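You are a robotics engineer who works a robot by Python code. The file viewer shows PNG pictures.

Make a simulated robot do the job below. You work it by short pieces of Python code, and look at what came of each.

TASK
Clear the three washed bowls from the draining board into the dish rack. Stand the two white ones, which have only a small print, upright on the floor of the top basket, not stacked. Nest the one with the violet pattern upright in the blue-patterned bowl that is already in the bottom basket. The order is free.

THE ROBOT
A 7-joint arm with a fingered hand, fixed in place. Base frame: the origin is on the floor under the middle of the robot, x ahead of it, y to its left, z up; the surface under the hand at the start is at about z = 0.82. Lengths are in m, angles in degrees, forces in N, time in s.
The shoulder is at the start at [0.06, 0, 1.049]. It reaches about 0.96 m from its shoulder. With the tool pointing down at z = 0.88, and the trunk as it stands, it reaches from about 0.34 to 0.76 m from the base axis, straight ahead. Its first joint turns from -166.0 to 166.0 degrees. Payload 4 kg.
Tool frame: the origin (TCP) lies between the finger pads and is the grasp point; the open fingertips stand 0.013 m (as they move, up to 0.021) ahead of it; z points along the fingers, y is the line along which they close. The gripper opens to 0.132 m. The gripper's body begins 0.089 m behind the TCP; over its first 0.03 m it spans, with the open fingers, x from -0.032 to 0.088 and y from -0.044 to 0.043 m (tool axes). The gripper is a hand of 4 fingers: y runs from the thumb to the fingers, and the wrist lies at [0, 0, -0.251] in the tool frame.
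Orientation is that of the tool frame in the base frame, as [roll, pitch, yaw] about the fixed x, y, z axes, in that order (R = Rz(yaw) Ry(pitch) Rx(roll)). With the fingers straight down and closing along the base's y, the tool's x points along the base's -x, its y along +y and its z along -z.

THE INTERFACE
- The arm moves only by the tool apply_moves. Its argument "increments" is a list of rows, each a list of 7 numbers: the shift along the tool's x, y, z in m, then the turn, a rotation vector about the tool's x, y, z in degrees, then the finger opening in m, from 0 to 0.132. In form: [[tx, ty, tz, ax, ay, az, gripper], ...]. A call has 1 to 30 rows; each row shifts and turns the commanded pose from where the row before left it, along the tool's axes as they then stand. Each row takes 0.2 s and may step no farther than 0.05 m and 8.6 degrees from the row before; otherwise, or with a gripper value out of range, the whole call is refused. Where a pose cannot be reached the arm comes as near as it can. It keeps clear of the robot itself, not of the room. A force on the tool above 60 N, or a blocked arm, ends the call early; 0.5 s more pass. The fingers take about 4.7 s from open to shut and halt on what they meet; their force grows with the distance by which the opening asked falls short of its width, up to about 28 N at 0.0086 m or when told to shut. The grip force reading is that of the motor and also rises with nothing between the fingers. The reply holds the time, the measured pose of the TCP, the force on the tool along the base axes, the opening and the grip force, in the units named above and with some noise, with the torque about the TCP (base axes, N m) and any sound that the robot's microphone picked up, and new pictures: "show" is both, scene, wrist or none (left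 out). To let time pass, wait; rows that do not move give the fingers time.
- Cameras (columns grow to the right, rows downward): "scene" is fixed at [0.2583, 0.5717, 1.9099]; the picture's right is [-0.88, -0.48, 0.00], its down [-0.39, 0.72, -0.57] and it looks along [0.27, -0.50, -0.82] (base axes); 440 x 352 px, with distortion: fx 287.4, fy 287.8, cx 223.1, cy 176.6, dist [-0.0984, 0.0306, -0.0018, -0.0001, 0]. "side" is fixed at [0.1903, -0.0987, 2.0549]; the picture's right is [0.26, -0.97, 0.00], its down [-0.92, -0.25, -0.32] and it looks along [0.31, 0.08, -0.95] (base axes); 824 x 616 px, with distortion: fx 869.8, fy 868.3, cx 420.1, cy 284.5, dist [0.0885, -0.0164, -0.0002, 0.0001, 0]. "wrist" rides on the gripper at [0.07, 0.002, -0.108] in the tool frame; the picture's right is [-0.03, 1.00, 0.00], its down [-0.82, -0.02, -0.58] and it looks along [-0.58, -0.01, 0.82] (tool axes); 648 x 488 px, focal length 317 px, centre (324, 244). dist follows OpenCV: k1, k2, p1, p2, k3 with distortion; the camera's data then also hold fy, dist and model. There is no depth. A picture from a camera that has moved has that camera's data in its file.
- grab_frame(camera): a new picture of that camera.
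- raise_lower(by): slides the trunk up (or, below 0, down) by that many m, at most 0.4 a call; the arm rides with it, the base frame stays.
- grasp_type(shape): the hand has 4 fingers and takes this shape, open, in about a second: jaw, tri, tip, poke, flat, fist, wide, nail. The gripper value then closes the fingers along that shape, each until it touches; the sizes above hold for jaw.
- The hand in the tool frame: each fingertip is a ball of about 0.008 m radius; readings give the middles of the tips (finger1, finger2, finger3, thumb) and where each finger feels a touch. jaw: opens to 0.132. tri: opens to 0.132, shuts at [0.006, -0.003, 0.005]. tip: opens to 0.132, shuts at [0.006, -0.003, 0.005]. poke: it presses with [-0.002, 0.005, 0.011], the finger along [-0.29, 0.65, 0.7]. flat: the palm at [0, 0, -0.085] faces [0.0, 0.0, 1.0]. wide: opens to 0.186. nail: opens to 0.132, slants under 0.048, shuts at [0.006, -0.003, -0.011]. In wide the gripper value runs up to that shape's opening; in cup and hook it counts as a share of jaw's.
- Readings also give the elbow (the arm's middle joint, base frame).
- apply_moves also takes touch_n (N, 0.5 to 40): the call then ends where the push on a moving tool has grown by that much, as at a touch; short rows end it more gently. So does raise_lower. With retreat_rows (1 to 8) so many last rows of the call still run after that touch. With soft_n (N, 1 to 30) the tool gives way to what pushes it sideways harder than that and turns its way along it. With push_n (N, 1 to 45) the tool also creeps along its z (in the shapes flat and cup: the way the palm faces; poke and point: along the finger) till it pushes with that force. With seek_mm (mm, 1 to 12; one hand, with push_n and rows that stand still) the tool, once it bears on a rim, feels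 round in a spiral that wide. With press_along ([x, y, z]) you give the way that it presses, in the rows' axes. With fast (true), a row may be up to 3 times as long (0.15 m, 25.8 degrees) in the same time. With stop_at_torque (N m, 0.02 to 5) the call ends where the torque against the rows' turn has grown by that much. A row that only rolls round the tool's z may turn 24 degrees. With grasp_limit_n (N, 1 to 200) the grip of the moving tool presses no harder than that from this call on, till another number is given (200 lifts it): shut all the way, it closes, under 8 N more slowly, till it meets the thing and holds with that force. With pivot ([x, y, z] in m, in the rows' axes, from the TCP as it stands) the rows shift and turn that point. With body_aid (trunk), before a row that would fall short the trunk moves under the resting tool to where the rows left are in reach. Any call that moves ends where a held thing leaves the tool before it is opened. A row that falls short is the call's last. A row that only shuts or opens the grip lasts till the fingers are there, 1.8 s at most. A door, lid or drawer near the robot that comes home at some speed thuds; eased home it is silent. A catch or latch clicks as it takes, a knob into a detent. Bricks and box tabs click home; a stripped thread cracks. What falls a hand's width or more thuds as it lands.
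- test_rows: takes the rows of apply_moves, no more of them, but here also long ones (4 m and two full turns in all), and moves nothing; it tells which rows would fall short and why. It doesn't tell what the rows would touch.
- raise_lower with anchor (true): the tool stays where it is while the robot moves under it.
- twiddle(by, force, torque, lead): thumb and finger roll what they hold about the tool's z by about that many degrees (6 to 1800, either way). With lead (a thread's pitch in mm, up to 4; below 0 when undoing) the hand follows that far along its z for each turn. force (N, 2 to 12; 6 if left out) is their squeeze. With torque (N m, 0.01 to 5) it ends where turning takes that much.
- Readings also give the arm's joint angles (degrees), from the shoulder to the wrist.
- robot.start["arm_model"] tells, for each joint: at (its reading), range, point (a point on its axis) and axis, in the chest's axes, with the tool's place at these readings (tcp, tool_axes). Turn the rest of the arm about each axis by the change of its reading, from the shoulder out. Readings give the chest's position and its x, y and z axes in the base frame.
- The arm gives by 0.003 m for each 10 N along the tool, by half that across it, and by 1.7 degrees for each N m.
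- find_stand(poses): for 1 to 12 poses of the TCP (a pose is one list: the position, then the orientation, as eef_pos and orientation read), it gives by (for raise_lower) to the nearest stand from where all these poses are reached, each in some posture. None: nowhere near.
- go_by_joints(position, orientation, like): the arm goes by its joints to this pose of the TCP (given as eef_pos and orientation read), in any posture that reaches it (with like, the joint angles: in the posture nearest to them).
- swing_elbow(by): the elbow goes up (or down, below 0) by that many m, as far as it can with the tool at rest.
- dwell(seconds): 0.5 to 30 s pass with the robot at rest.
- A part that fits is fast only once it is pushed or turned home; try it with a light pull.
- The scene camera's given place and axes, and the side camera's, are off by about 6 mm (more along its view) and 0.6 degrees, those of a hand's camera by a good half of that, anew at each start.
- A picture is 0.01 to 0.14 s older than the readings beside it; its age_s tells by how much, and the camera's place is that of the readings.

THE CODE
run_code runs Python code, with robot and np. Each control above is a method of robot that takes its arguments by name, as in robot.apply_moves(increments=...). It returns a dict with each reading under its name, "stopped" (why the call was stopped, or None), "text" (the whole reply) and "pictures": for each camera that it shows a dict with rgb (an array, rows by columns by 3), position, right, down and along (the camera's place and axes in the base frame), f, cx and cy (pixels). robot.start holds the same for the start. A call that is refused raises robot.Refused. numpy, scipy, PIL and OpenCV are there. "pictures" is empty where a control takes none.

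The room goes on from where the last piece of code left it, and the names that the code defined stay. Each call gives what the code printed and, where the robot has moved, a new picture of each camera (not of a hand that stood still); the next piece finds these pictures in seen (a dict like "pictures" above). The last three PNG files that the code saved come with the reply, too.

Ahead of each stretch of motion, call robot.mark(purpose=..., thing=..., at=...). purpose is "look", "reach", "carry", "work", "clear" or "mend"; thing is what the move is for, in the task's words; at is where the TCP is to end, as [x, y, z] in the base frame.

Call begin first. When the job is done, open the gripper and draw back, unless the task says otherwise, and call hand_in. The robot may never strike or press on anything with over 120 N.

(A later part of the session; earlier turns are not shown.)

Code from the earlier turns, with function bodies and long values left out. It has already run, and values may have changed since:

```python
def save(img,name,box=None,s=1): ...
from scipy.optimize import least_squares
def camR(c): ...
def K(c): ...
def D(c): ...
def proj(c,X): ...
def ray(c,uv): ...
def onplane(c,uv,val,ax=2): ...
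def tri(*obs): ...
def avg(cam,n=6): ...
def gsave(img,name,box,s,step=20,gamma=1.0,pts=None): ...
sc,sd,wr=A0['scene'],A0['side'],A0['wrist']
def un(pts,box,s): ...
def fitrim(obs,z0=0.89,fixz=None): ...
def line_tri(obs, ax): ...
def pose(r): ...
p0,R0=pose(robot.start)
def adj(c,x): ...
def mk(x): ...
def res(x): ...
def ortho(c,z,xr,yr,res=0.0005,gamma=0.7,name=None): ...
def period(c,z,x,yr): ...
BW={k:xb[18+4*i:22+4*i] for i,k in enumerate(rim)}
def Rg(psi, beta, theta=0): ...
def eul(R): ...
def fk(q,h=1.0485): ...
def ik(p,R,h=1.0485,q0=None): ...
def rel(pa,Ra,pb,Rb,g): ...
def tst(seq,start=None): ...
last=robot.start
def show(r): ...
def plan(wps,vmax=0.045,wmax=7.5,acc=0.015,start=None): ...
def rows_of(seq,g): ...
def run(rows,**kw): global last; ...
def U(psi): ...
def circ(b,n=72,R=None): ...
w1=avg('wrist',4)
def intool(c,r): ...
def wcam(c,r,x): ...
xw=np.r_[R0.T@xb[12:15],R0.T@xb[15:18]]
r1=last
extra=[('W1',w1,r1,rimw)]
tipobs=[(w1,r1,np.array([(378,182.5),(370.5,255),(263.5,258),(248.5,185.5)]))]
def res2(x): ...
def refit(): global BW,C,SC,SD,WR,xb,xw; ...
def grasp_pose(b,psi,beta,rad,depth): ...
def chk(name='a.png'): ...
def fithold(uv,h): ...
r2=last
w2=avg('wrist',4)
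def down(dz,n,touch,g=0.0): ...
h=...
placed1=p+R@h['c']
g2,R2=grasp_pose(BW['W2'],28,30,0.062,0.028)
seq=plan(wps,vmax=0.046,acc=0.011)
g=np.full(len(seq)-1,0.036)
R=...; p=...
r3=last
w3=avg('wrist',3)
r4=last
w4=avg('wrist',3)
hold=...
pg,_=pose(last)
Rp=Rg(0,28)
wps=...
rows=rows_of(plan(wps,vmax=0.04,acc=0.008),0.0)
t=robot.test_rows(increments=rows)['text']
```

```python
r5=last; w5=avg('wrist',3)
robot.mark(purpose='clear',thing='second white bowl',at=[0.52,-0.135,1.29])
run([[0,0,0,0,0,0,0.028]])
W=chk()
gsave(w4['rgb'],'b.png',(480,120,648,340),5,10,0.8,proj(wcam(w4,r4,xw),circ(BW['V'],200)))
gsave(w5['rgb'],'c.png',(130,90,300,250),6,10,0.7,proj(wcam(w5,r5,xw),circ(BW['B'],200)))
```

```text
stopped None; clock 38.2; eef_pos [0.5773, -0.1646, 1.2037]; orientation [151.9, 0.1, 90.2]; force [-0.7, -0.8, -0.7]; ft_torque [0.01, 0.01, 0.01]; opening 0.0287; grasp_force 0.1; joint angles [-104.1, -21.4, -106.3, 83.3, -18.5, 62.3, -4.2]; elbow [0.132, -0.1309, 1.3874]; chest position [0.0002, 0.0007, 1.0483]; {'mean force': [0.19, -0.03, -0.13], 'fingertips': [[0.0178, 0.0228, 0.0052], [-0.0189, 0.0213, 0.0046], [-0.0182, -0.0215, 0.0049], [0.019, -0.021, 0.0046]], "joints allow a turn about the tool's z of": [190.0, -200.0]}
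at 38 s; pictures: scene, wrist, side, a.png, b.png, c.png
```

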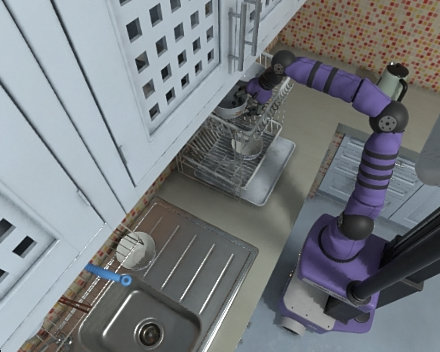

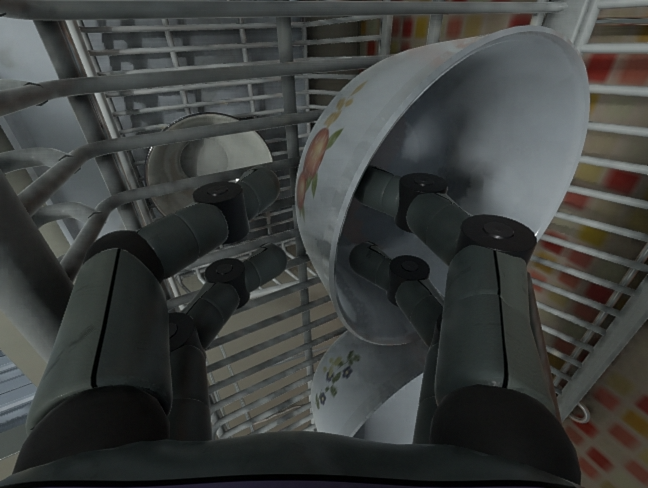

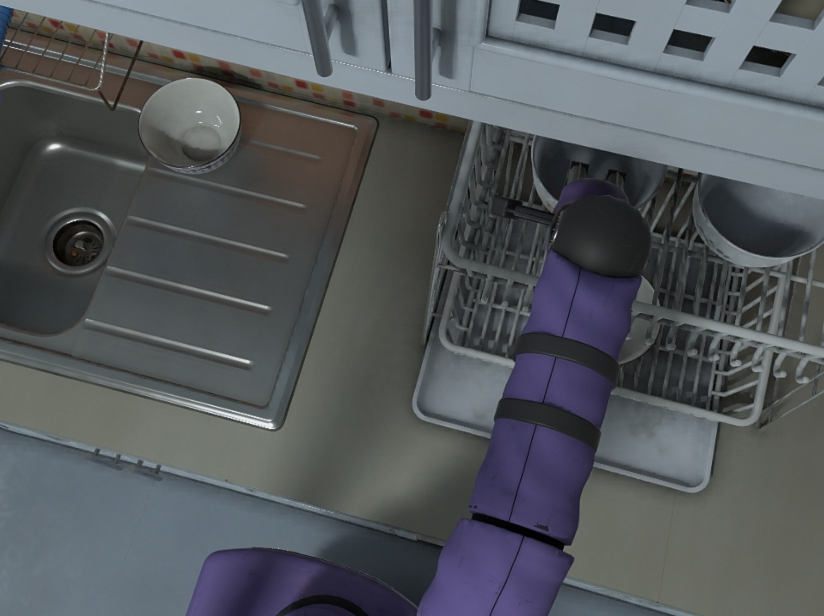

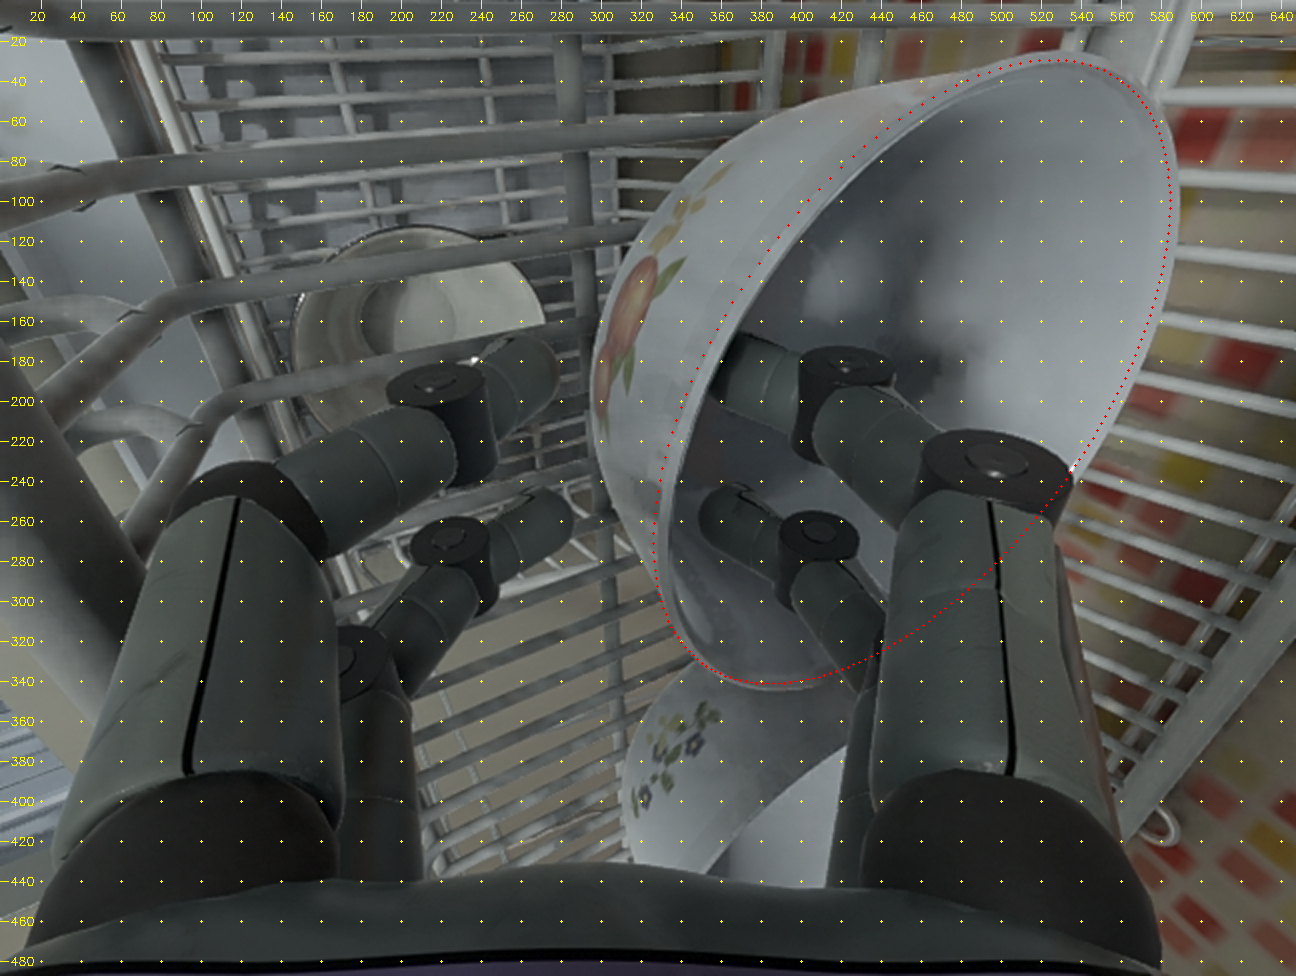

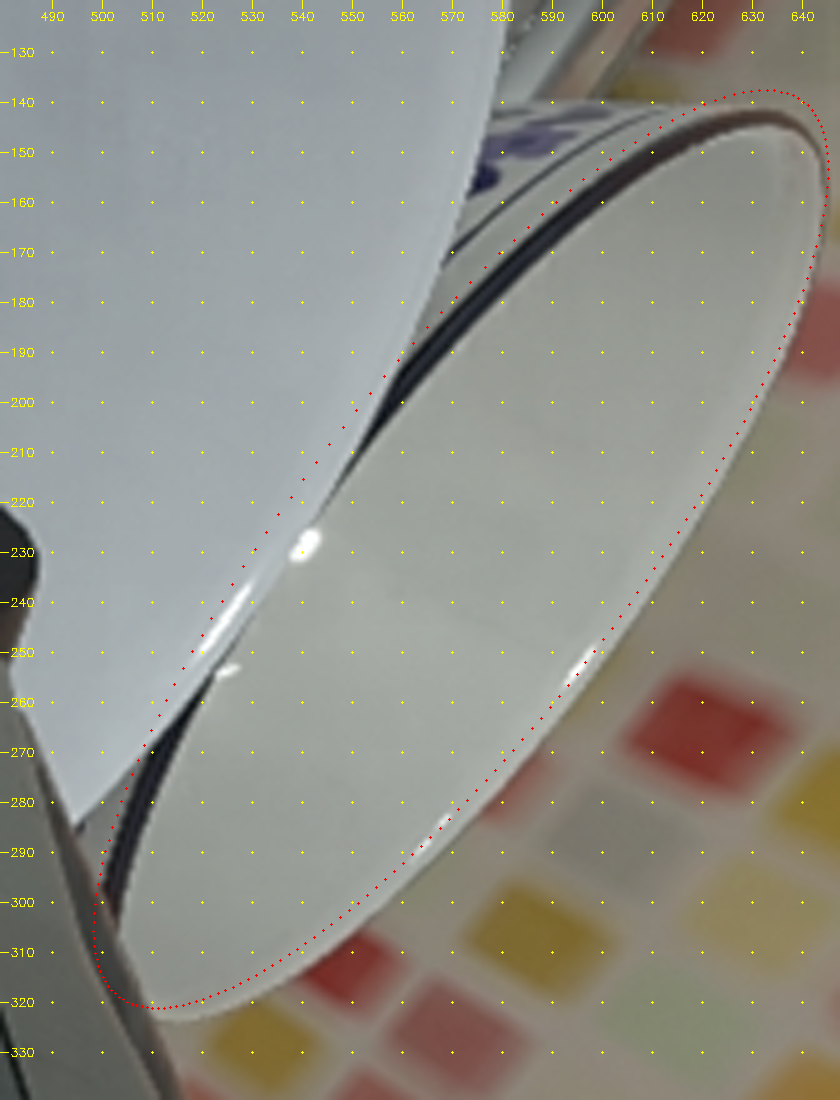

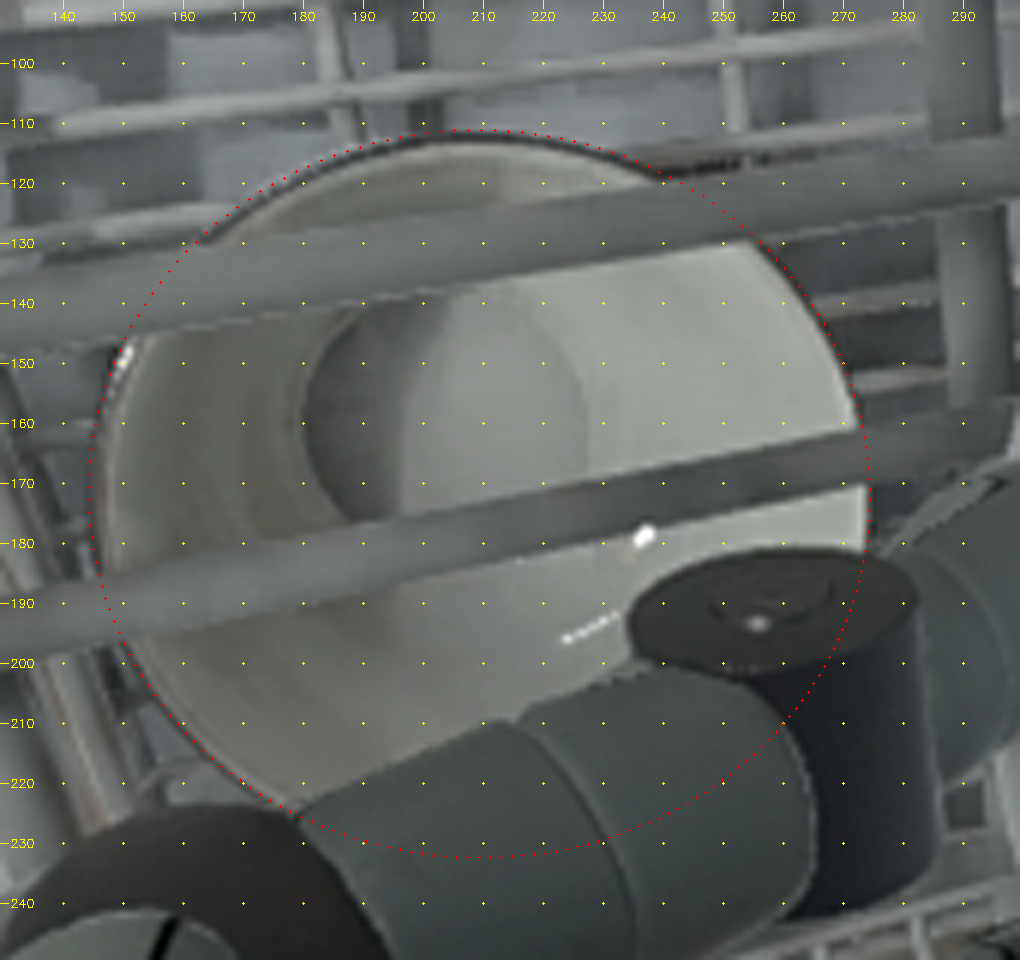

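```python
extra.append(('V',w4,r4,un([(400,365),(500,255),(600,172),(700,120),(770,108),(812,130),(827,185),(800,310),(730,470),(620,640),(480,805),(340,945),(240,1008),(170,1021),(103,890),(125,800),(150,752)],(480,120),5)))
extra.append(('B',w5,r5,un([(205,243),(300,175),(460,133),(600,150),(660,177),(760,243),(830,335),(868,490),(105,370),(92,490),(125,650),(200,745),(290,812)],(130,90),6)))
refit()
g3,R3=grasp_pose(BW['V'],30,33,0.068,0.0135)
wps=[([0.566,-0.165,1.243],Rg(0,28.5)),([0.52,-0.135,1.289],Rg(1,29)),([0.48,-0.02,1.295],Rg(5,29)),([0.48,0.11,1.235],Rg(13,30)),([0.575,0.29,1.03],Rg(26,32)),(g3+[-0.016,-0.009,0.05],R3),(g3,R3)]
def at(c,psi,beta=32): return (np.array(c)-0.0707*U(psi),Rg(psi,beta))
tst(wps+[at([0.71,0.395,0.93],30),at([0.52,0.2,1.02],30),at([0.41,0.03,1.04],32),at([0.40,-0.06,1.04],32),at([0.45,-0.19,1.02],20),at([0.55,-0.242,1.0],5),at([0.582,-0.245,0.93],3)],pose(last))
tst(wps+[at([0.71,0.395,0.93],30),at([0.52,0.2,1.02],0),at([0.41,0.03,1.04],-35),at([0.40,-0.06,1.04],-45),at([0.45,-0.19,1.02],-30),at([0.55,-0.242,1.0],-18),at([0.582,-0.245,0.93],-15)],pose(last))
seq=plan(wps,vmax=0.046,acc=0.01); g=np.full(len(seq)-1,0.034); g[:5]=0.028; rows=rows_of(seq,g)
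t=robot.test_rows(increments=rows)['text'];print(len(rows),t)
if t.startswith('every'):
    robot.mark(purpose='reach',thing='violet-patterned bowl',at=g3.tolist())
    run(rows)
    p,R=pose(last); hold={'c':R.T@(BW['V'][:3]-p),'R':R.T,'r':BW['V'][3]}; W=chk()
```

```text
[[-0.77  1.33  5.08  0.01  0.18  0.4 ]
 [ 4.88  4.58 -5.51  0.03  0.4   0.02]
 [ 0.68  3.75  1.84 -0.25  0.59  0.12]] 60.585902013860114
[[ 0.5706  0.2557  0.8977  0.0704]
 [ 0.5645  0.3996  0.8965  0.0703]
 [ 0.719   0.4033  0.8936  0.0752]
 [ 0.5811 -0.244   0.923   0.0751]]
every row is in reach
fingertips at the last pose, as now bent (base frame): [[0.532, -0.229, 0.938], [0.534, -0.265, 0.938], [0.496, -0.266, 0.915], [0.495, -0.229, 0.915]]
would fall short: row 10, 12, 13, 14 (row 10: the arm would meet the robot's body; short by 0.126 m and 27.0 degrees; another posture of the arm reaches the last pose; with body_aid the robot looks for a place from which the rows are in reach)
fingertips at the last pose, as now bent (base frame): [[0.539, -0.214, 0.938], [0.53, -0.249, 0.938], [0.494, -0.239, 0.915], [0.504, -0.203, 0.916]]
23 every row is in reach
fingertips at the last pose, as now bent (base frame): [[0.67, 0.395, 0.896], [0.688, 0.363, 0.896], [0.656, 0.345, 0.872], [0.638, 0.378, 0.872]]
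stopped None; clock 43.4; eef_pos [0.6612, 0.3692, 0.8883]; orientation [146.8, -0.4, 119.8]; force [0.8, 0.2, 0.0]; ft_torque [0.02, -0.02, 0.01]; opening 0.0353; grasp_force 0.1; joint angles [-41.8, 46.3, -15.7, 84.3, 28.6, 19.1, -19.9]; elbow [0.283, 0.1869, 1.2785]; chest position [0.0001, 0.0008, 1.0482]; {'fingertips': [[0.0178, 0.0245, 0.0052], [-0.0177, 0.0252, 0.0045], [-0.0183, -0.025, 0.0054], [0.0193, -0.0251, 0.0058]], "joints allow a turn about the tool's z of": [220.0, -220.0]}
at 43 s; pictures: scene, wrist, side, a.png
```

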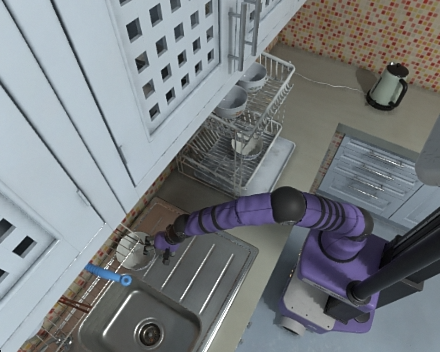

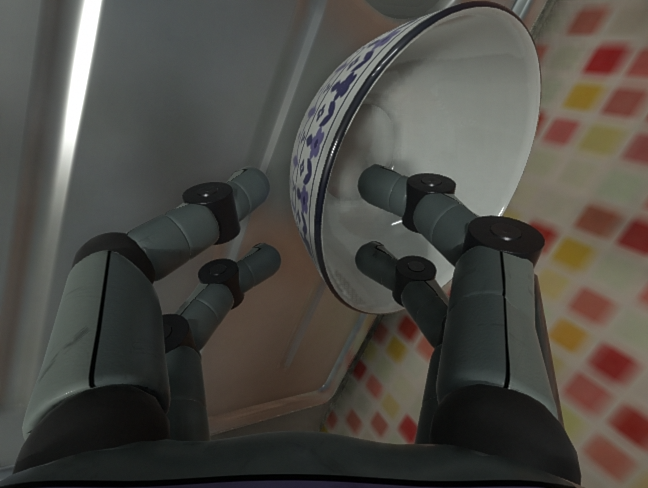

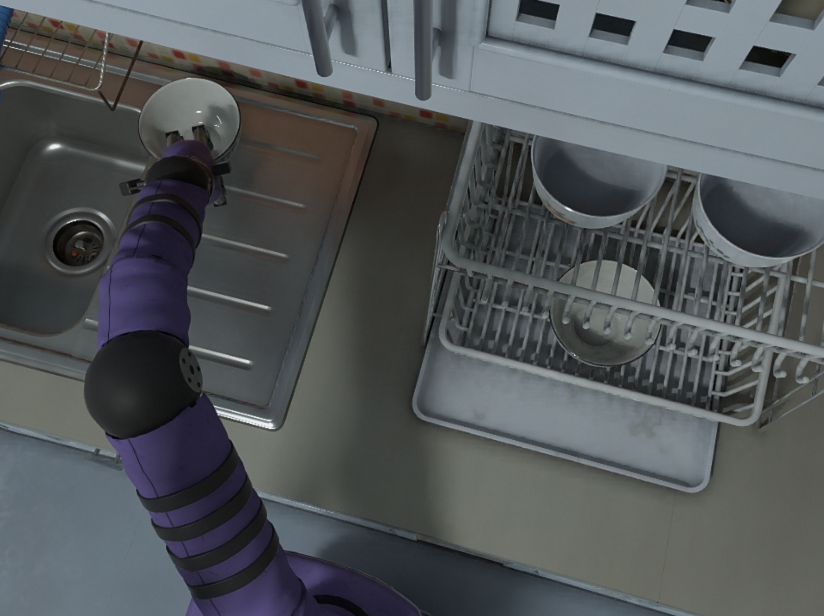

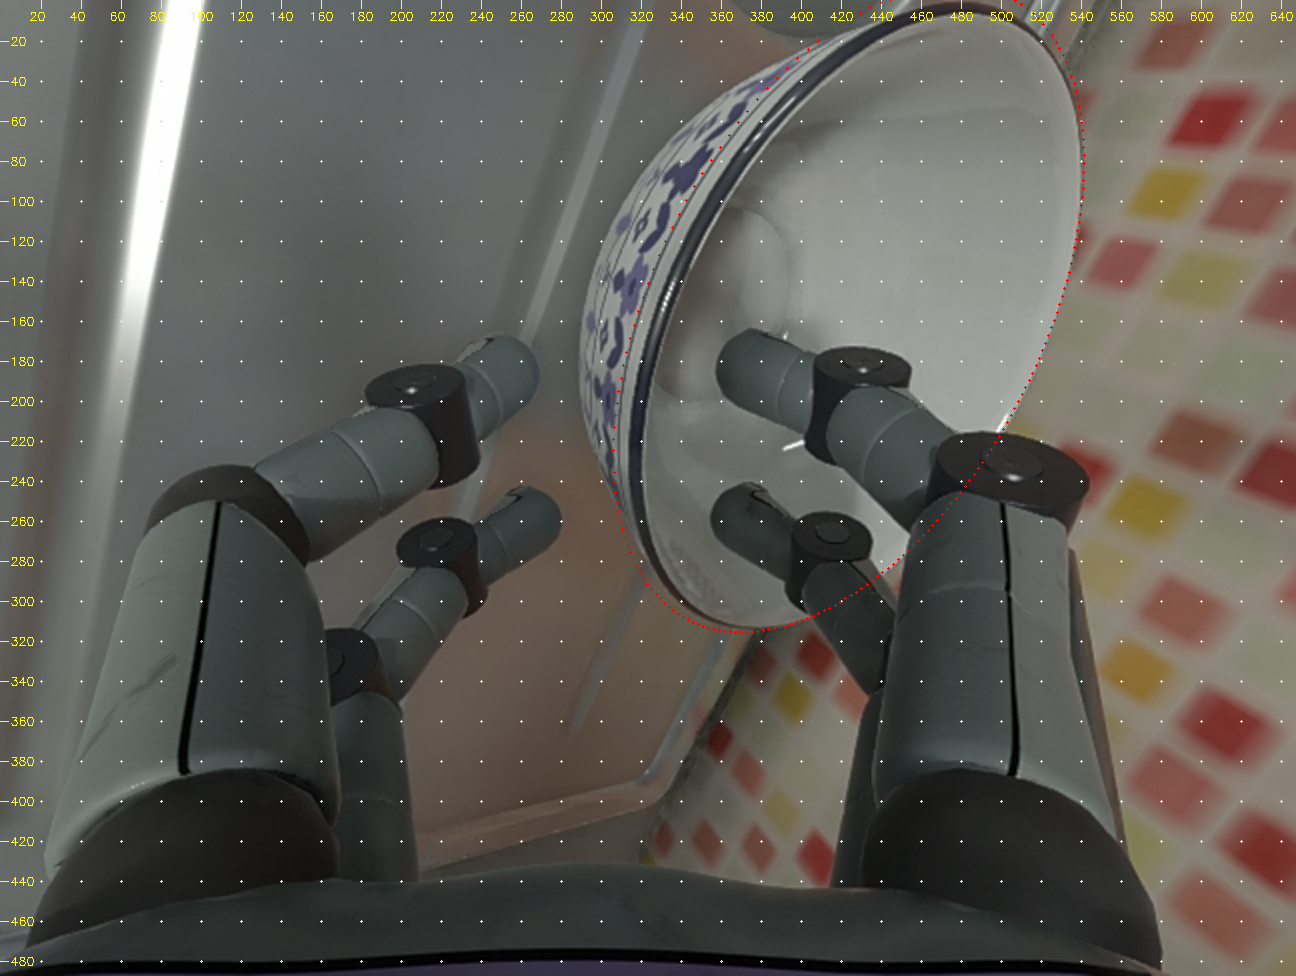

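```python
r6=last; w6=avg('wrist',3)
Ts=[intool(c,r) for c,r in [(wr,robot.start),(w1,r1),(w2,r2),(w3,r3),(w4,r4),(w5,r5),(w6,r6)]]
TN=dict(Ts[0])
for k in ('position','right','down','along'): TN[k]=np.mean([t[k] for t in Ts],0); print(k,TN[k].round(4),np.std([t[k] for t in Ts],0).round(4))
xw=np.r_[R0.T@np.array([-0.83,3.66,2.67])/1000,R0.T@np.radians([-0.13,0.4,0.18])]
TC=adj(TN,xw)
print(proj(TC,[[.018,.026,.005],[-.018,.026,.005],[-.018,-.026,.005],[.018,-.026,.005]])-tipobs[0][2])
def rimtool(uv,r,n=None,c0=(0,0.07,0.02),b0=32):
    d=ray(TC,uv)
    def nn(x):
        if n is not None: return n
        v=np.array([np.sin(x[4]),np.sin(x[3]),-np.cos(x[3])]);return v/np.linalg.norm(v)
    def f(x):
        m=nn(x);t=((x[:3]-TC['position'])@m)/(d@m);X=TC['position']+d*t[:,None]
        return np.linalg.norm(X-x[:3],axis=1)-r
    s=least_squares(f,np.r_[c0,np.radians(b0),0]); return s.x[:3],nn(s.x),np.degrees(s.x[3:]).round(1),np.std(s.fun)
uv6=un([(629,460),(636,375),(662,285),(710,190),(775,105),(860,35),(950,3),(1020,28),(1065,85),(1083,170),(1072,270),(1040,365),(1005,425),(890,567),(800,622),(755,629),(695,612),(655,570),(635,515)],(0,0),2)
p,R=pose(last)
print(rimtool(uv6,0.0754))
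c,n,_,e=rimtool(uv6,0.0754,R3.T[:,2]); print(c,e,p+R3@c)
gt,_=grasp_pose(R3@c,30,33,0.068,0.0135); print('shift',gt)
Wc=dict(TC);Wc['position']=R3@(TC['position']-c)
for k in ('right','down','along'): Wc[k]=R3@TC[k]
uv=un([(600,470),(583,410),(580,350),(595,270),(635,195),(700,120),(770,65),(840,35)],(0,0),2)
print([round(float(np.linalg.norm(onplane(Wc,uv,-d)[:,:2],axis=1).min())*1000,1) for d in np.arange(0,0.07,0.005)])
```

```text
position [ 0.07    0.002  -0.1084] [0.0008 0.0008 0.0005]
right [-2.570e-02  9.997e-01  4.000e-04] [0.0017 0.     0.0014]
down [-0.8162 -0.0208 -0.5774] [0.0011 0.0019 0.0015]
along [-0.5772 -0.0151  0.8165] [0.0015 0.0011 0.0011]
[[ 1.39456992  2.26217254]
 [ 2.8381254   2.40561076]
 [-2.97692657  1.23615784]
 [-0.39660717  1.84783342]]
(array([0.00060694, 0.06300985, 0.03487402]), array([ 0.01147785,  0.54069536, -0.84114017]), array([32.7,  0.7]), np.float64(0.0007251602738270362))
[0.00057295 0.06277401 0.03395489] 0.0008659285687587444 [0.72252246 0.40526613 0.89401221]
shift [ 7.43802229e-05  7.04530770e-04 -3.59443863e-03]
[77.7, 75.8, 74.2, 72.9, 71.9, 70.0, 68.4, 66.2, 63.9, 61.1, 58.2, 55.3, 52.5, 49.7, 46.9]
at 43 s; pictures: none, as the robot has not moved
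```

```python
R3b=Rg(30,31); gt,_=grasp_pose(R3@c,30,31,0.0685,0.0135)
run([rel(np.zeros(3),R3,gt,R3b,0.026)]+[[0,0,0,0,0,0,0.0]]*2)
hold={'c':R3b.T@(R3@c-gt),'R':R3b.T,'r':0.0754}
def chk(name='a.png',more=None):
    c=avg('wrist',3)
    pts=proj(TC,circ(np.r_[hold['c'],hold['r']],200,hold['R']))
    if more is not None: pts=np.r_[pts,proj(wcam(c,last,xw),more)]
    gsave(c['rgb'],name,(0,0,648,488),2,20,0.7,pts); return c
w=chk()
```

```text
stopped None; clock 46.3; eef_pos [0.6615, 0.3686, 0.8859]; orientation [149.0, -0.4, 119.8]; force [-0.1, 0.4, 0.1]; ft_torque [-0.12, 0.16, 0.0]; opening 0.0005; grasp_force 24.7; joint angles [-42.4, 47.4, -17.0, 82.0, 28.0, 22.7, -18.5]; elbow [0.2855, 0.1908, 1.2717]; chest position [0.0001, 0.001, 1.0482]; {'mean force': [-0.23, -0.11, -0.05], 'fingertips': [[0.0178, 0.0081, 0.0048], [-0.0177, 0.0093, 0.0056], [-0.0179, -0.006, 0.0047], [0.0193, -0.0049, 0.0039]], 'touch': [[0.0202, 0.0038, 0.0031], [-0.0197, 0.0041, 0.0023], [-0.0148, -0.0026, 0.0111], [0.0167, -0.0009, 0.0051]], "joints allow a turn about the tool's z of": [220.0, -220.0]}
at 46 s; pictures: scene, wrist, side, a.png
```

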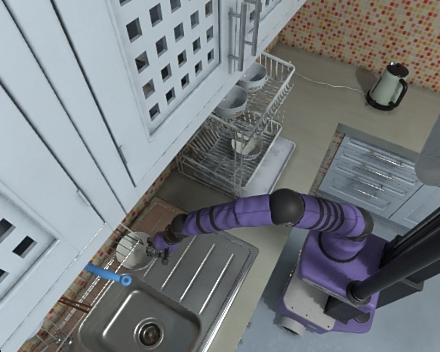

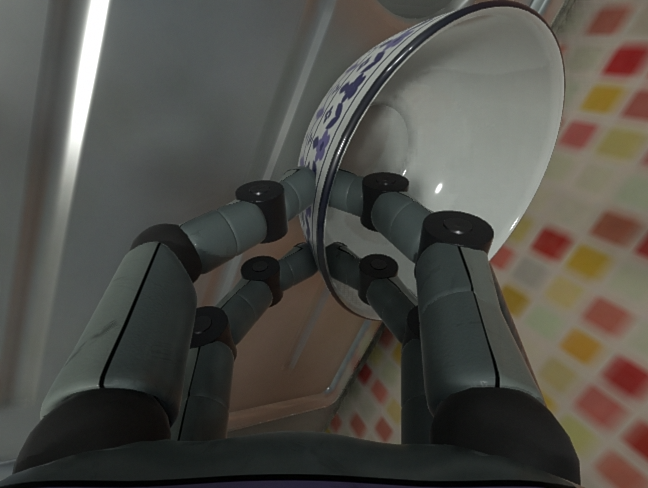

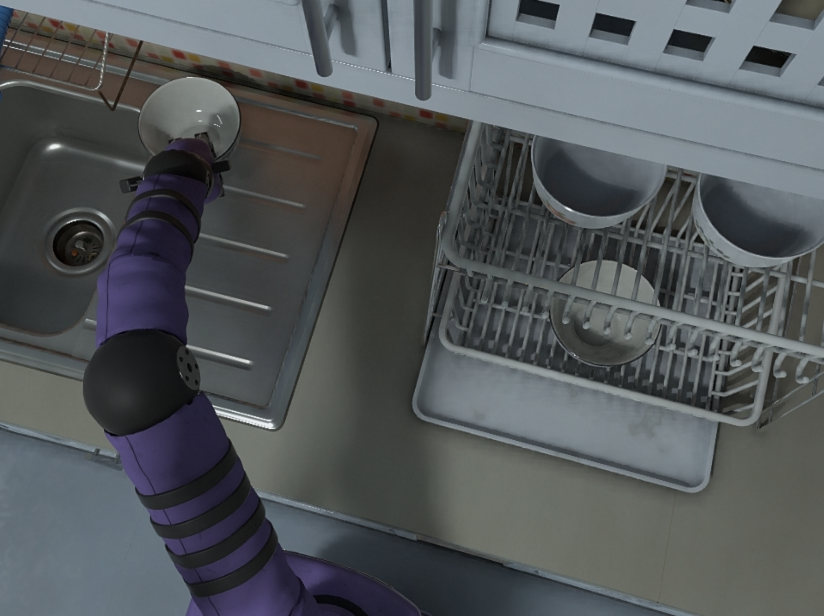

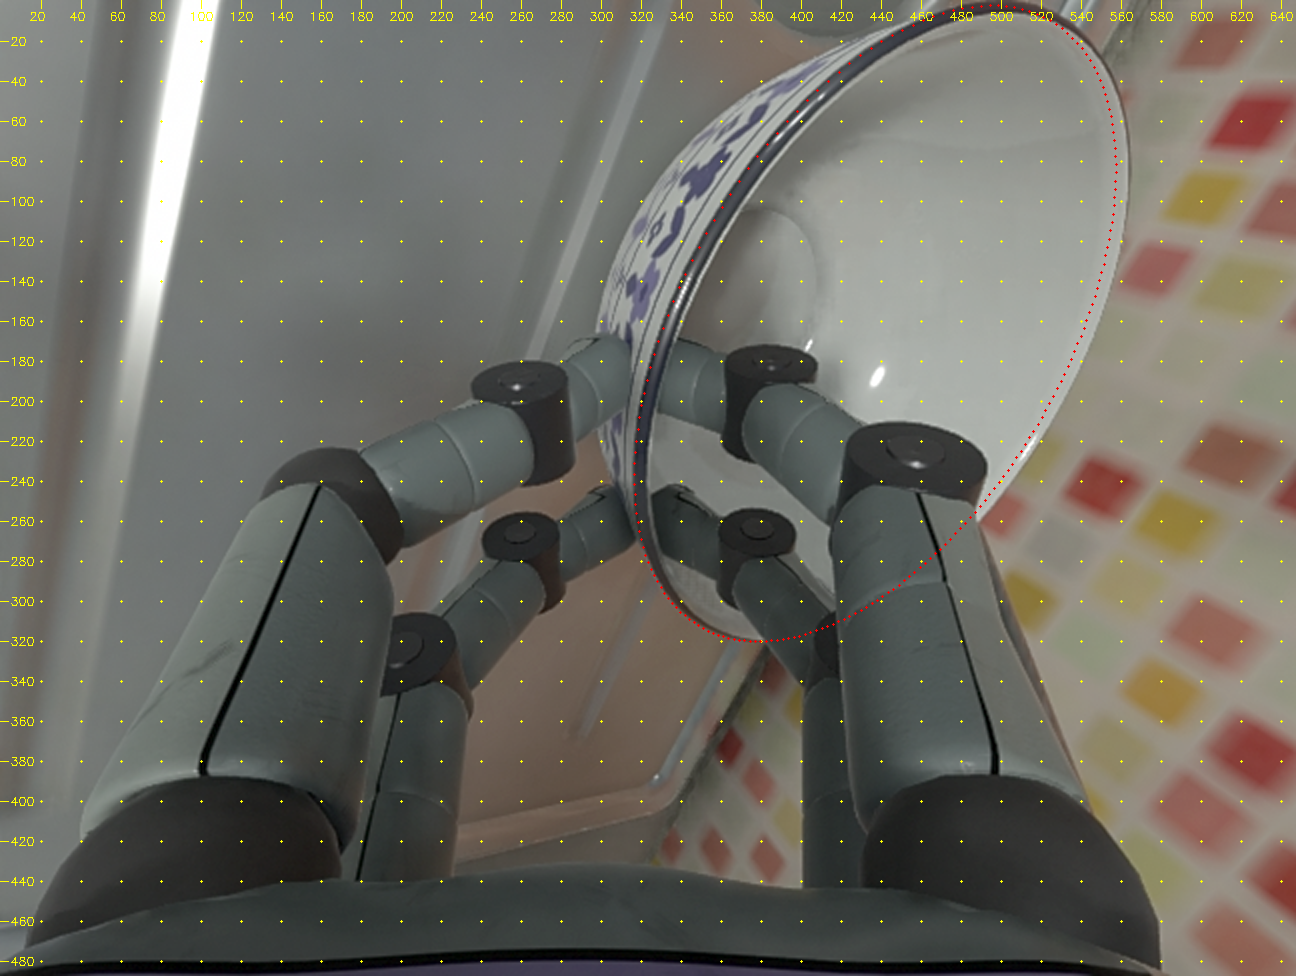

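```python
wa=w
uv=un([(631,480),(640,390),(668,295),(718,195),(790,108),(880,40),(985,1),(1060,22),(1110,80),(1130,170),(1117,270),(1080,370),(1030,455),(985,512),(755,641),(700,622),(660,582),(638,530)],(0,0),2)
c,n,a,e=rimtool(uv,0.0754);print(c,a,e)
hold={'c':c,'R':Rg(0,a[0]).T,'r':0.0754}
robot.mark(purpose='carry',thing='violet-patterned bowl',at=[0.511,-0.248,0.935])
pg,_=pose(last)
run(rows_of(plan([(pg+[-0.004,-0.003,0.022],R3b),(pg+[-0.05,-0.05,0.045],R3b)],acc=0.006,vmax=0.025),0.0))
w=chk()
```

```text
[0.00055165 0.06611951 0.02824238] [28.9  0.2] 0.0003952915174746193
stopped None; clock 47.9; eef_pos [0.6097, 0.3195, 0.928]; orientation [148.9, -0.2, 119.9]; force [0.6, 0.4, -2.1]; ft_torque [-0.11, 0.19, -0.02]; opening 0.0005; grasp_force 28.1; joint angles [-41.6, 34.0, -15.7, 98.6, 26.6, 18.6, -22.2]; elbow [0.2463, 0.1504, 1.3362]; chest position [0.0001, 0.0009, 1.0482]; {'fingertips': [[0.0178, 0.0081, 0.0048], [-0.0183, 0.0081, 0.0046], [-0.0179, -0.006, 0.0047], [0.0193, -0.0049, 0.0039]], 'touch': [[0.0204, 0.0039, 0.0032], [-0.0202, 0.0046, 0.0027], [-0.0148, -0.003, 0.0106], [0.0179, -0.0004, 0.0052]], "joints allow a turn about the tool's z of": [230.0, -220.0]}
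at 48 s; pictures: scene, wrist, side, a.png
```

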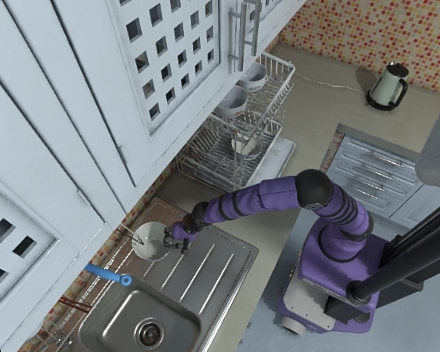

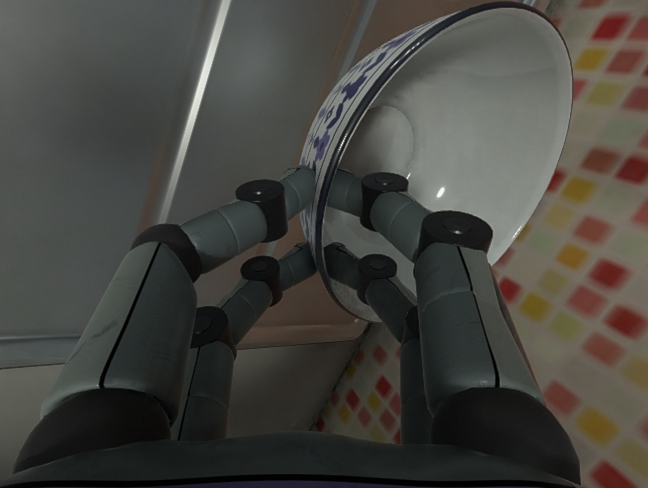

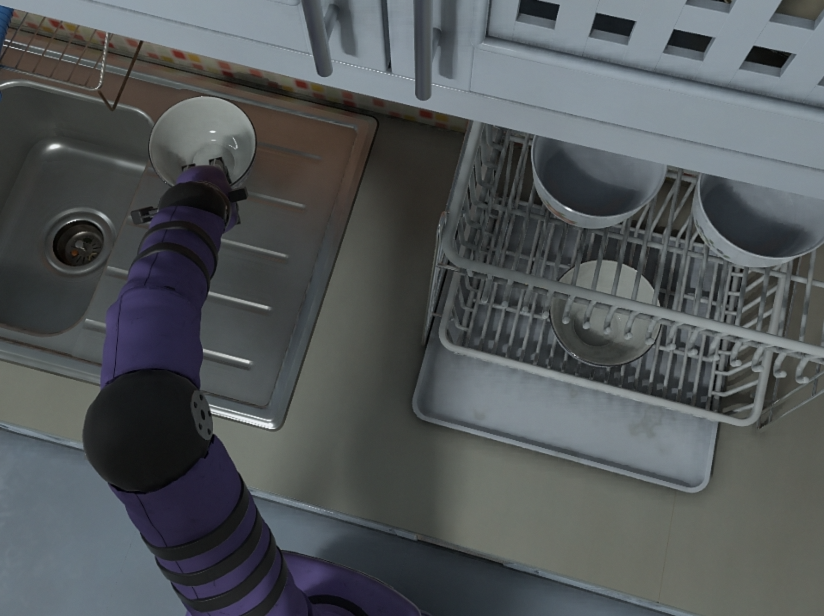

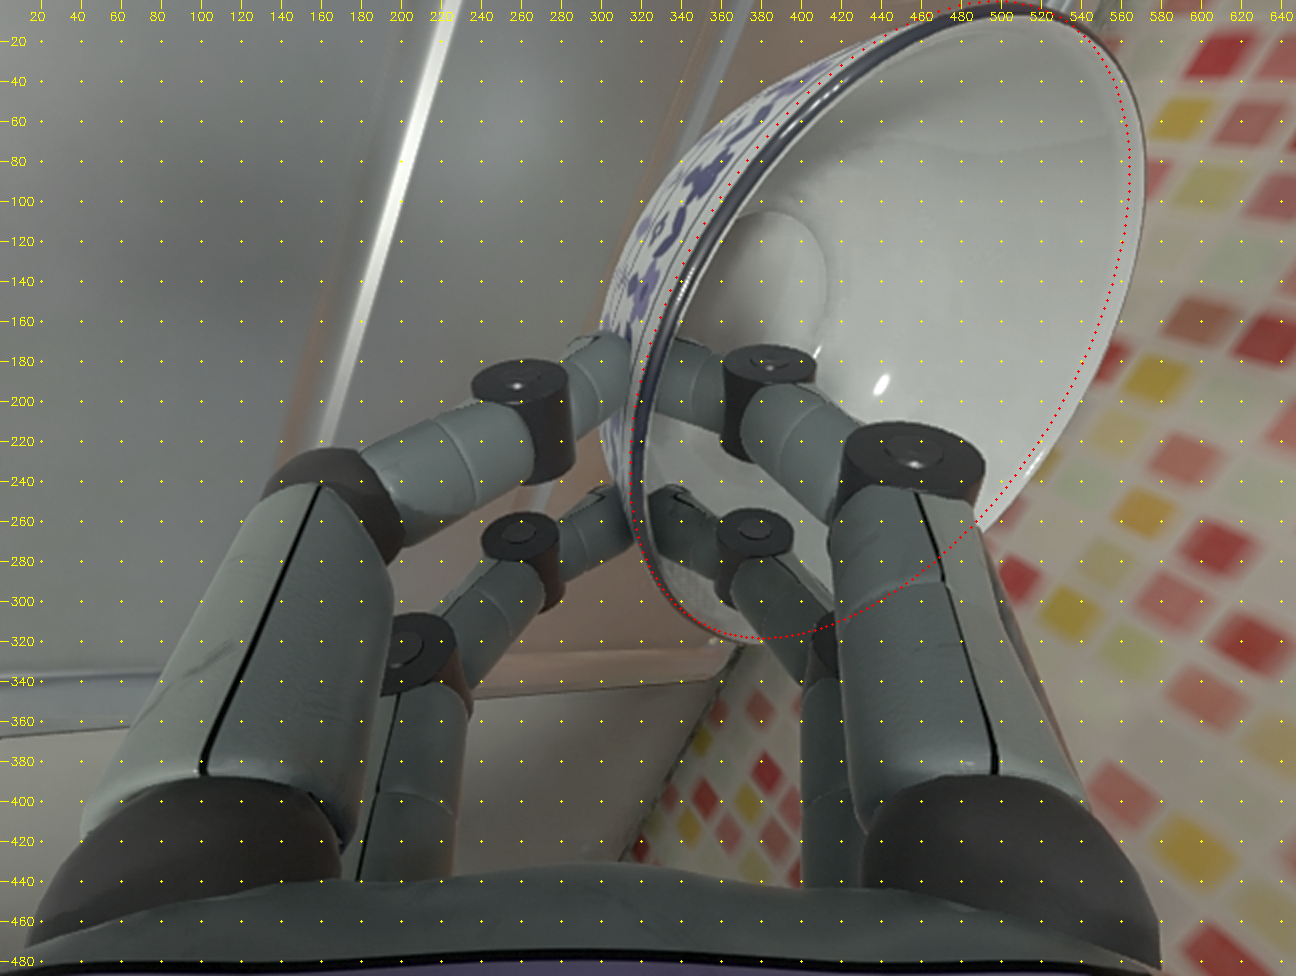

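```python
wps=[at([0.52,0.20,1.0],30,29),at([0.405,0.035,1.04],32,29),at([0.395,-0.06,1.04],32,29),at([0.445,-0.19,1.02],20,29),at([0.545,-0.242,1.0],6,29)]
seq=plan(wps,vmax=0.035,acc=0.008); rows=rows_of(seq,0.0)
cs=np.array([p+R@hold['c'] for p,R in seq])
print('post gap',(np.linalg.norm(cs[:,:2]-[0.50,-0.018],axis=1)-0.0755).min())
t=robot.test_rows(increments=rows)['text'];print(len(rows),t)
if t.startswith('every'):
    run(rows); w=chk(more=circ(BW['B'],200))
```

```text
post gap 0.02634573171600671
26 every row is in reach
fingertips at the last pose, as now bent (base frame): [[0.483, -0.231, 1.003], [0.486, -0.266, 1.003], [0.474, -0.268, 0.996], [0.471, -0.231, 0.998]]
stopped None; clock 53.6; eef_pos [0.475, -0.2495, 1.0059]; orientation [150.7, 0.4, 96.0]; force [0.4, -0.2, -2.8]; ft_torque [0.0, 0.21, 0.01]; opening 0.0005; grasp_force 28.0; joint angles [-80.9, -25.8, -108.7, 117.4, -11.6, 30.6, -32.1]; elbow [0.0688, -0.1775, 1.374]; chest position [-0.001, -0.001, 1.0475]; {'fingertips': [[0.0178, 0.0081, 0.0048], [-0.0177, 0.0085, 0.0037], [-0.0179, -0.006, 0.0047], [0.0193, -0.0049, 0.0039]], 'touch': [[0.0204, 0.0042, 0.0026], [-0.02, 0.004, 0.0031], [-0.015, -0.0027, 0.0101], [0.0163, -0.001, 0.0043]], "joints allow a turn about the tool's z of": [230.0, -190.0]}
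at 54 s; pictures: scene, wrist, side, a.png
```

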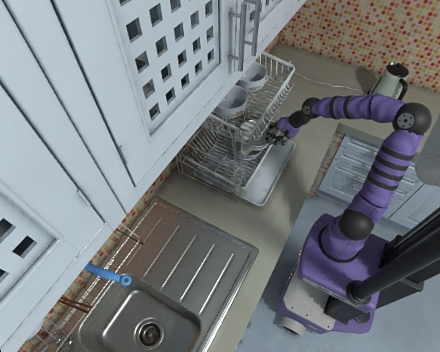

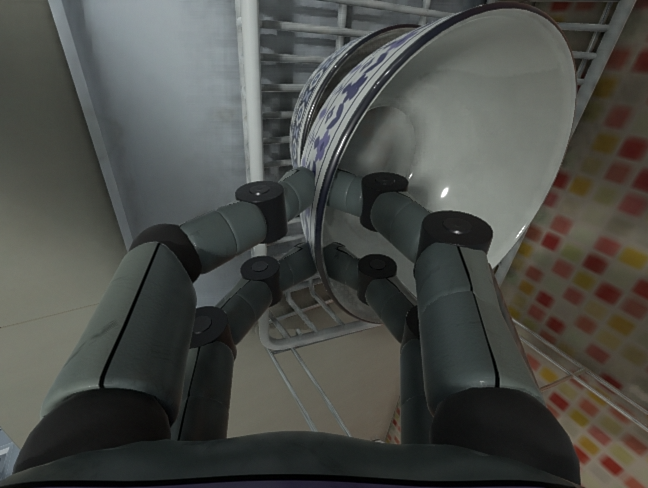

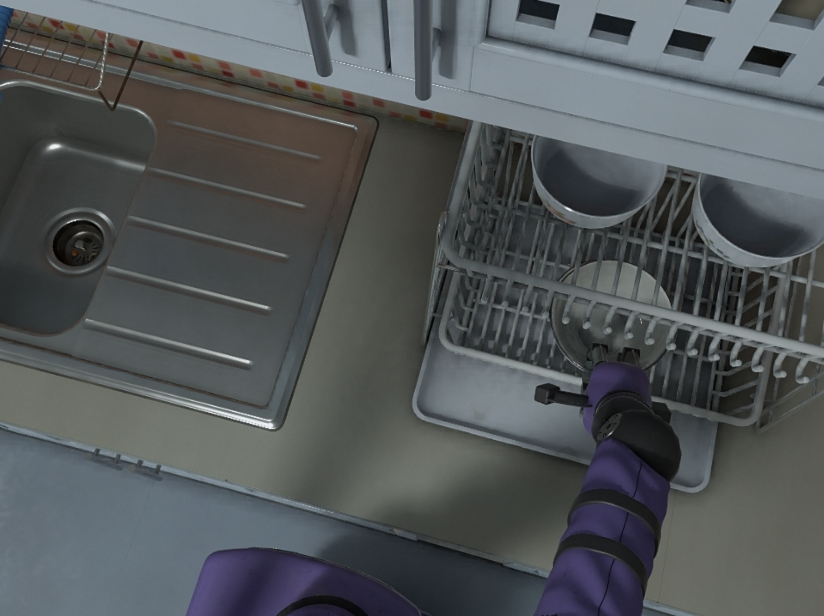

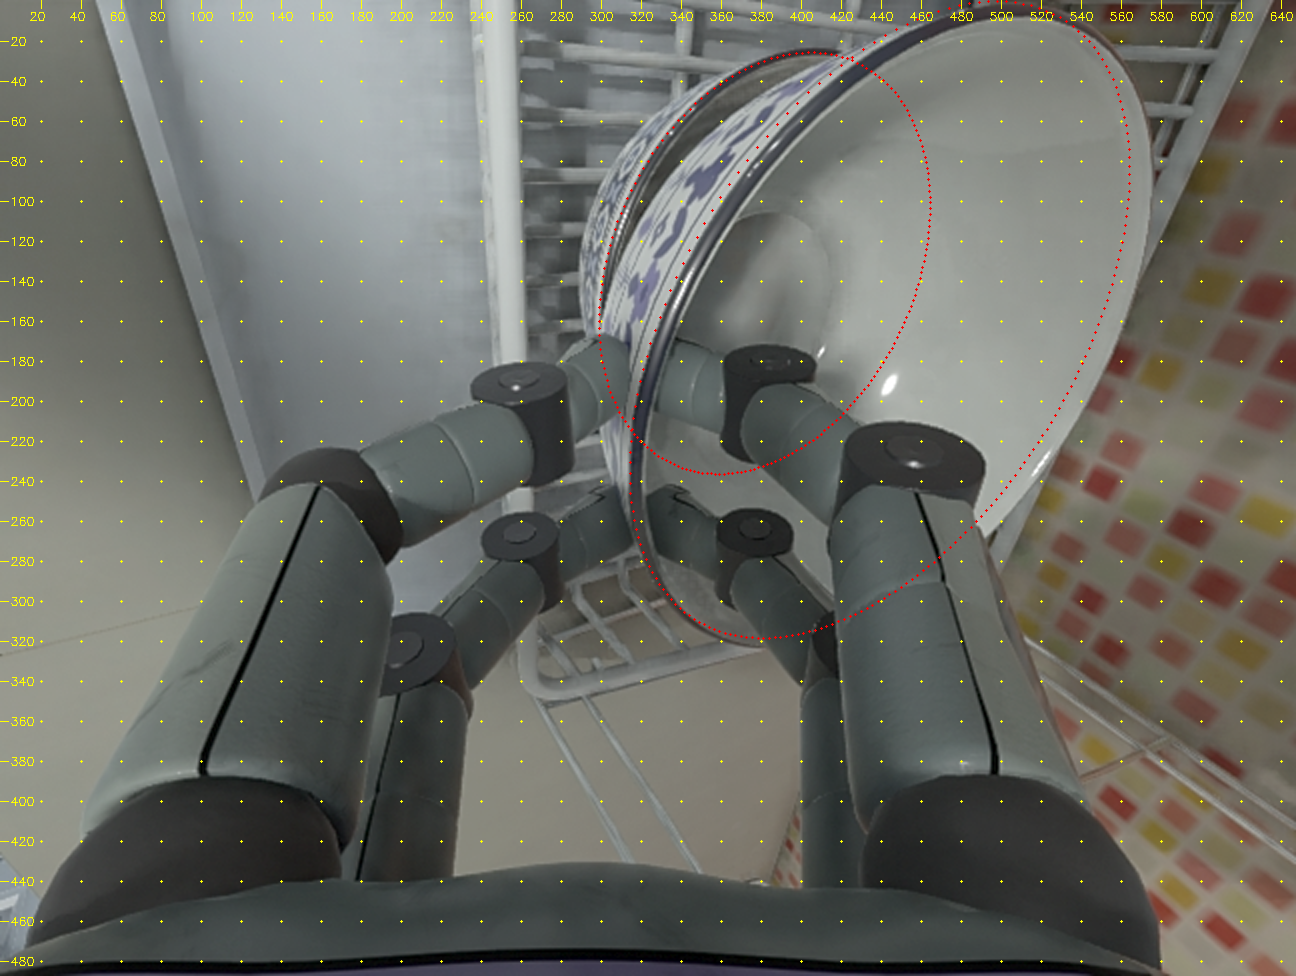

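```python
uv=un([(630,480),(640,390),(668,297),(722,195),(795,110),(890,40),(1005,3),(1080,24),(1135,85),(1155,180),(1140,280),(1100,380),(1048,465),(990,530),(755,645),(700,626),(660,585),(637,530)],(0,0),2)
c,n,a,e=rimtool(uv,0.0754);print(c,a,e)
hold={'c':c,'R':Rg(0,a[0]).T,'r':0.0754}
Bc=np.array([0.5815,-0.2442,0.923])
bt=max(a[0],26.0); Rn=Rg(2,bt)
def atc(cc,R): return (np.array(cc)-R@hold['c'],R)
wps=[atc(Bc+[-0.012,0,0.068],Rg(3,bt+1.5)),atc(Bc+[0,0,0.038],Rn)]
seq=plan(wps,vmax=0.02,acc=0.006); rows=rows_of(seq,0.0)
def hookgap(p,R):
    P=p+np.linspace(-0.1,-0.251,30)[:,None]*R[:,2]
    return min(np.linalg.norm(P[:,[0,2]]-h,axis=1).min() for h in ([0.473,1.17],[0.475,1.152]))-0.037
print([round(hookgap(*s),3) for s in seq],wps[-1][0])
t=robot.test_rows(increments=rows)['text'];print(len(rows),t)
if t.startswith('every') and min(hookgap(*s) for s in seq)>0.01:
    run(rows)
    if not last['stopped'] and np.linalg.norm(np.array(last['force'])-[0,0,-2.8])<2:
        down(0.028,14,2.5)
    w=chk(more=circ(BW['B'],200))
```

```text
[0.00017922 0.06741067 0.02529929] [26.4  0. ] 0.0004190449244918672
[np.float64(0.034), np.float64(0.032), np.float64(0.027), np.float64(0.022), np.float64(0.02), np.float64(0.02), np.float64(0.02)] [ 0.5099204  -0.24687895  0.95368772]
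6 every row is in reach
fingertips at the last pose, as now bent (base frame): [[0.519, -0.229, 0.95], [0.52, -0.265, 0.951], [0.507, -0.265, 0.944], [0.507, -0.228, 0.946]]
stopped None; clock 55.9; eef_pos [0.5079, -0.2454, 0.953]; orientation [153.6, 0.1, 92.2]; force [-0.2, 0.2, -2.8]; ft_torque [0.0, 0.19, 0.02]; opening 0.0009; grasp_force 27.9; joint angles [-100.4, -28.9, -125.7, 115.3, -19.5, 25.4, -19.6]; elbow [0.1232, -0.1892, 1.3611]; chest position [-0.0009, -0.0008, 1.0475]; {'fingertips': [[0.0178, 0.0081, 0.0048], [-0.0177, 0.0085, 0.0037], [-0.0179, -0.006, 0.0047], [0.0193, -0.0049, 0.0039]], 'touch': [[0.0196, 0.0033, 0.0041], [-0.0204, 0.0039, 0.0026], [-0.0148, -0.0033, 0.0102], [0.0163, -0.0008, 0.0054]], "joints allow a turn about the tool's z of": [210.0, -190.0]}
stopped stopped in row 8: the force on the tool changed by as much as was asked; the commanded pose now lies on the row's line, as far along as the tool got; clock 58.0; eef_pos [0.5089, -0.2461, 0.9396]; orientation [153.7, 0.1, 92.3]; force [-1.0, -0.8, -2.1]; ft_torque [-0.01, 0.25, 0.0]; opening 0.0008; grasp_force 28.4; joint angles [-101.9, -30.1, -127.4, 116.1, -20.9, 23.5, -18.9]; elbow [0.132, -0.1942, 1.3578]; chest position [-0.0006, -0.0008, 1.0475]; {'fingertips': [[0.0178, 0.0081, 0.0048], [-0.0177, 0.0085, 0.0037], [-0.0179, -0.006, 0.0047], [0.0193, -0.0049, 0.0039]], 'touch': [[0.0191, 0.004, 0.0042], [-0.019, 0.0026, 0.003], [-0.0159, -0.0035, 0.0102], [0.0181, -0.001, 0.0049]], "joints allow a turn about the tool's z of": [210.0, -190.0], 'stopped in row 8': "the force on the tool changed by as much as was asked; the commanded pose now lies on the row's line, as far along as the tool got"}
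at 58 s; pictures: scene, wrist, side, a.png
```

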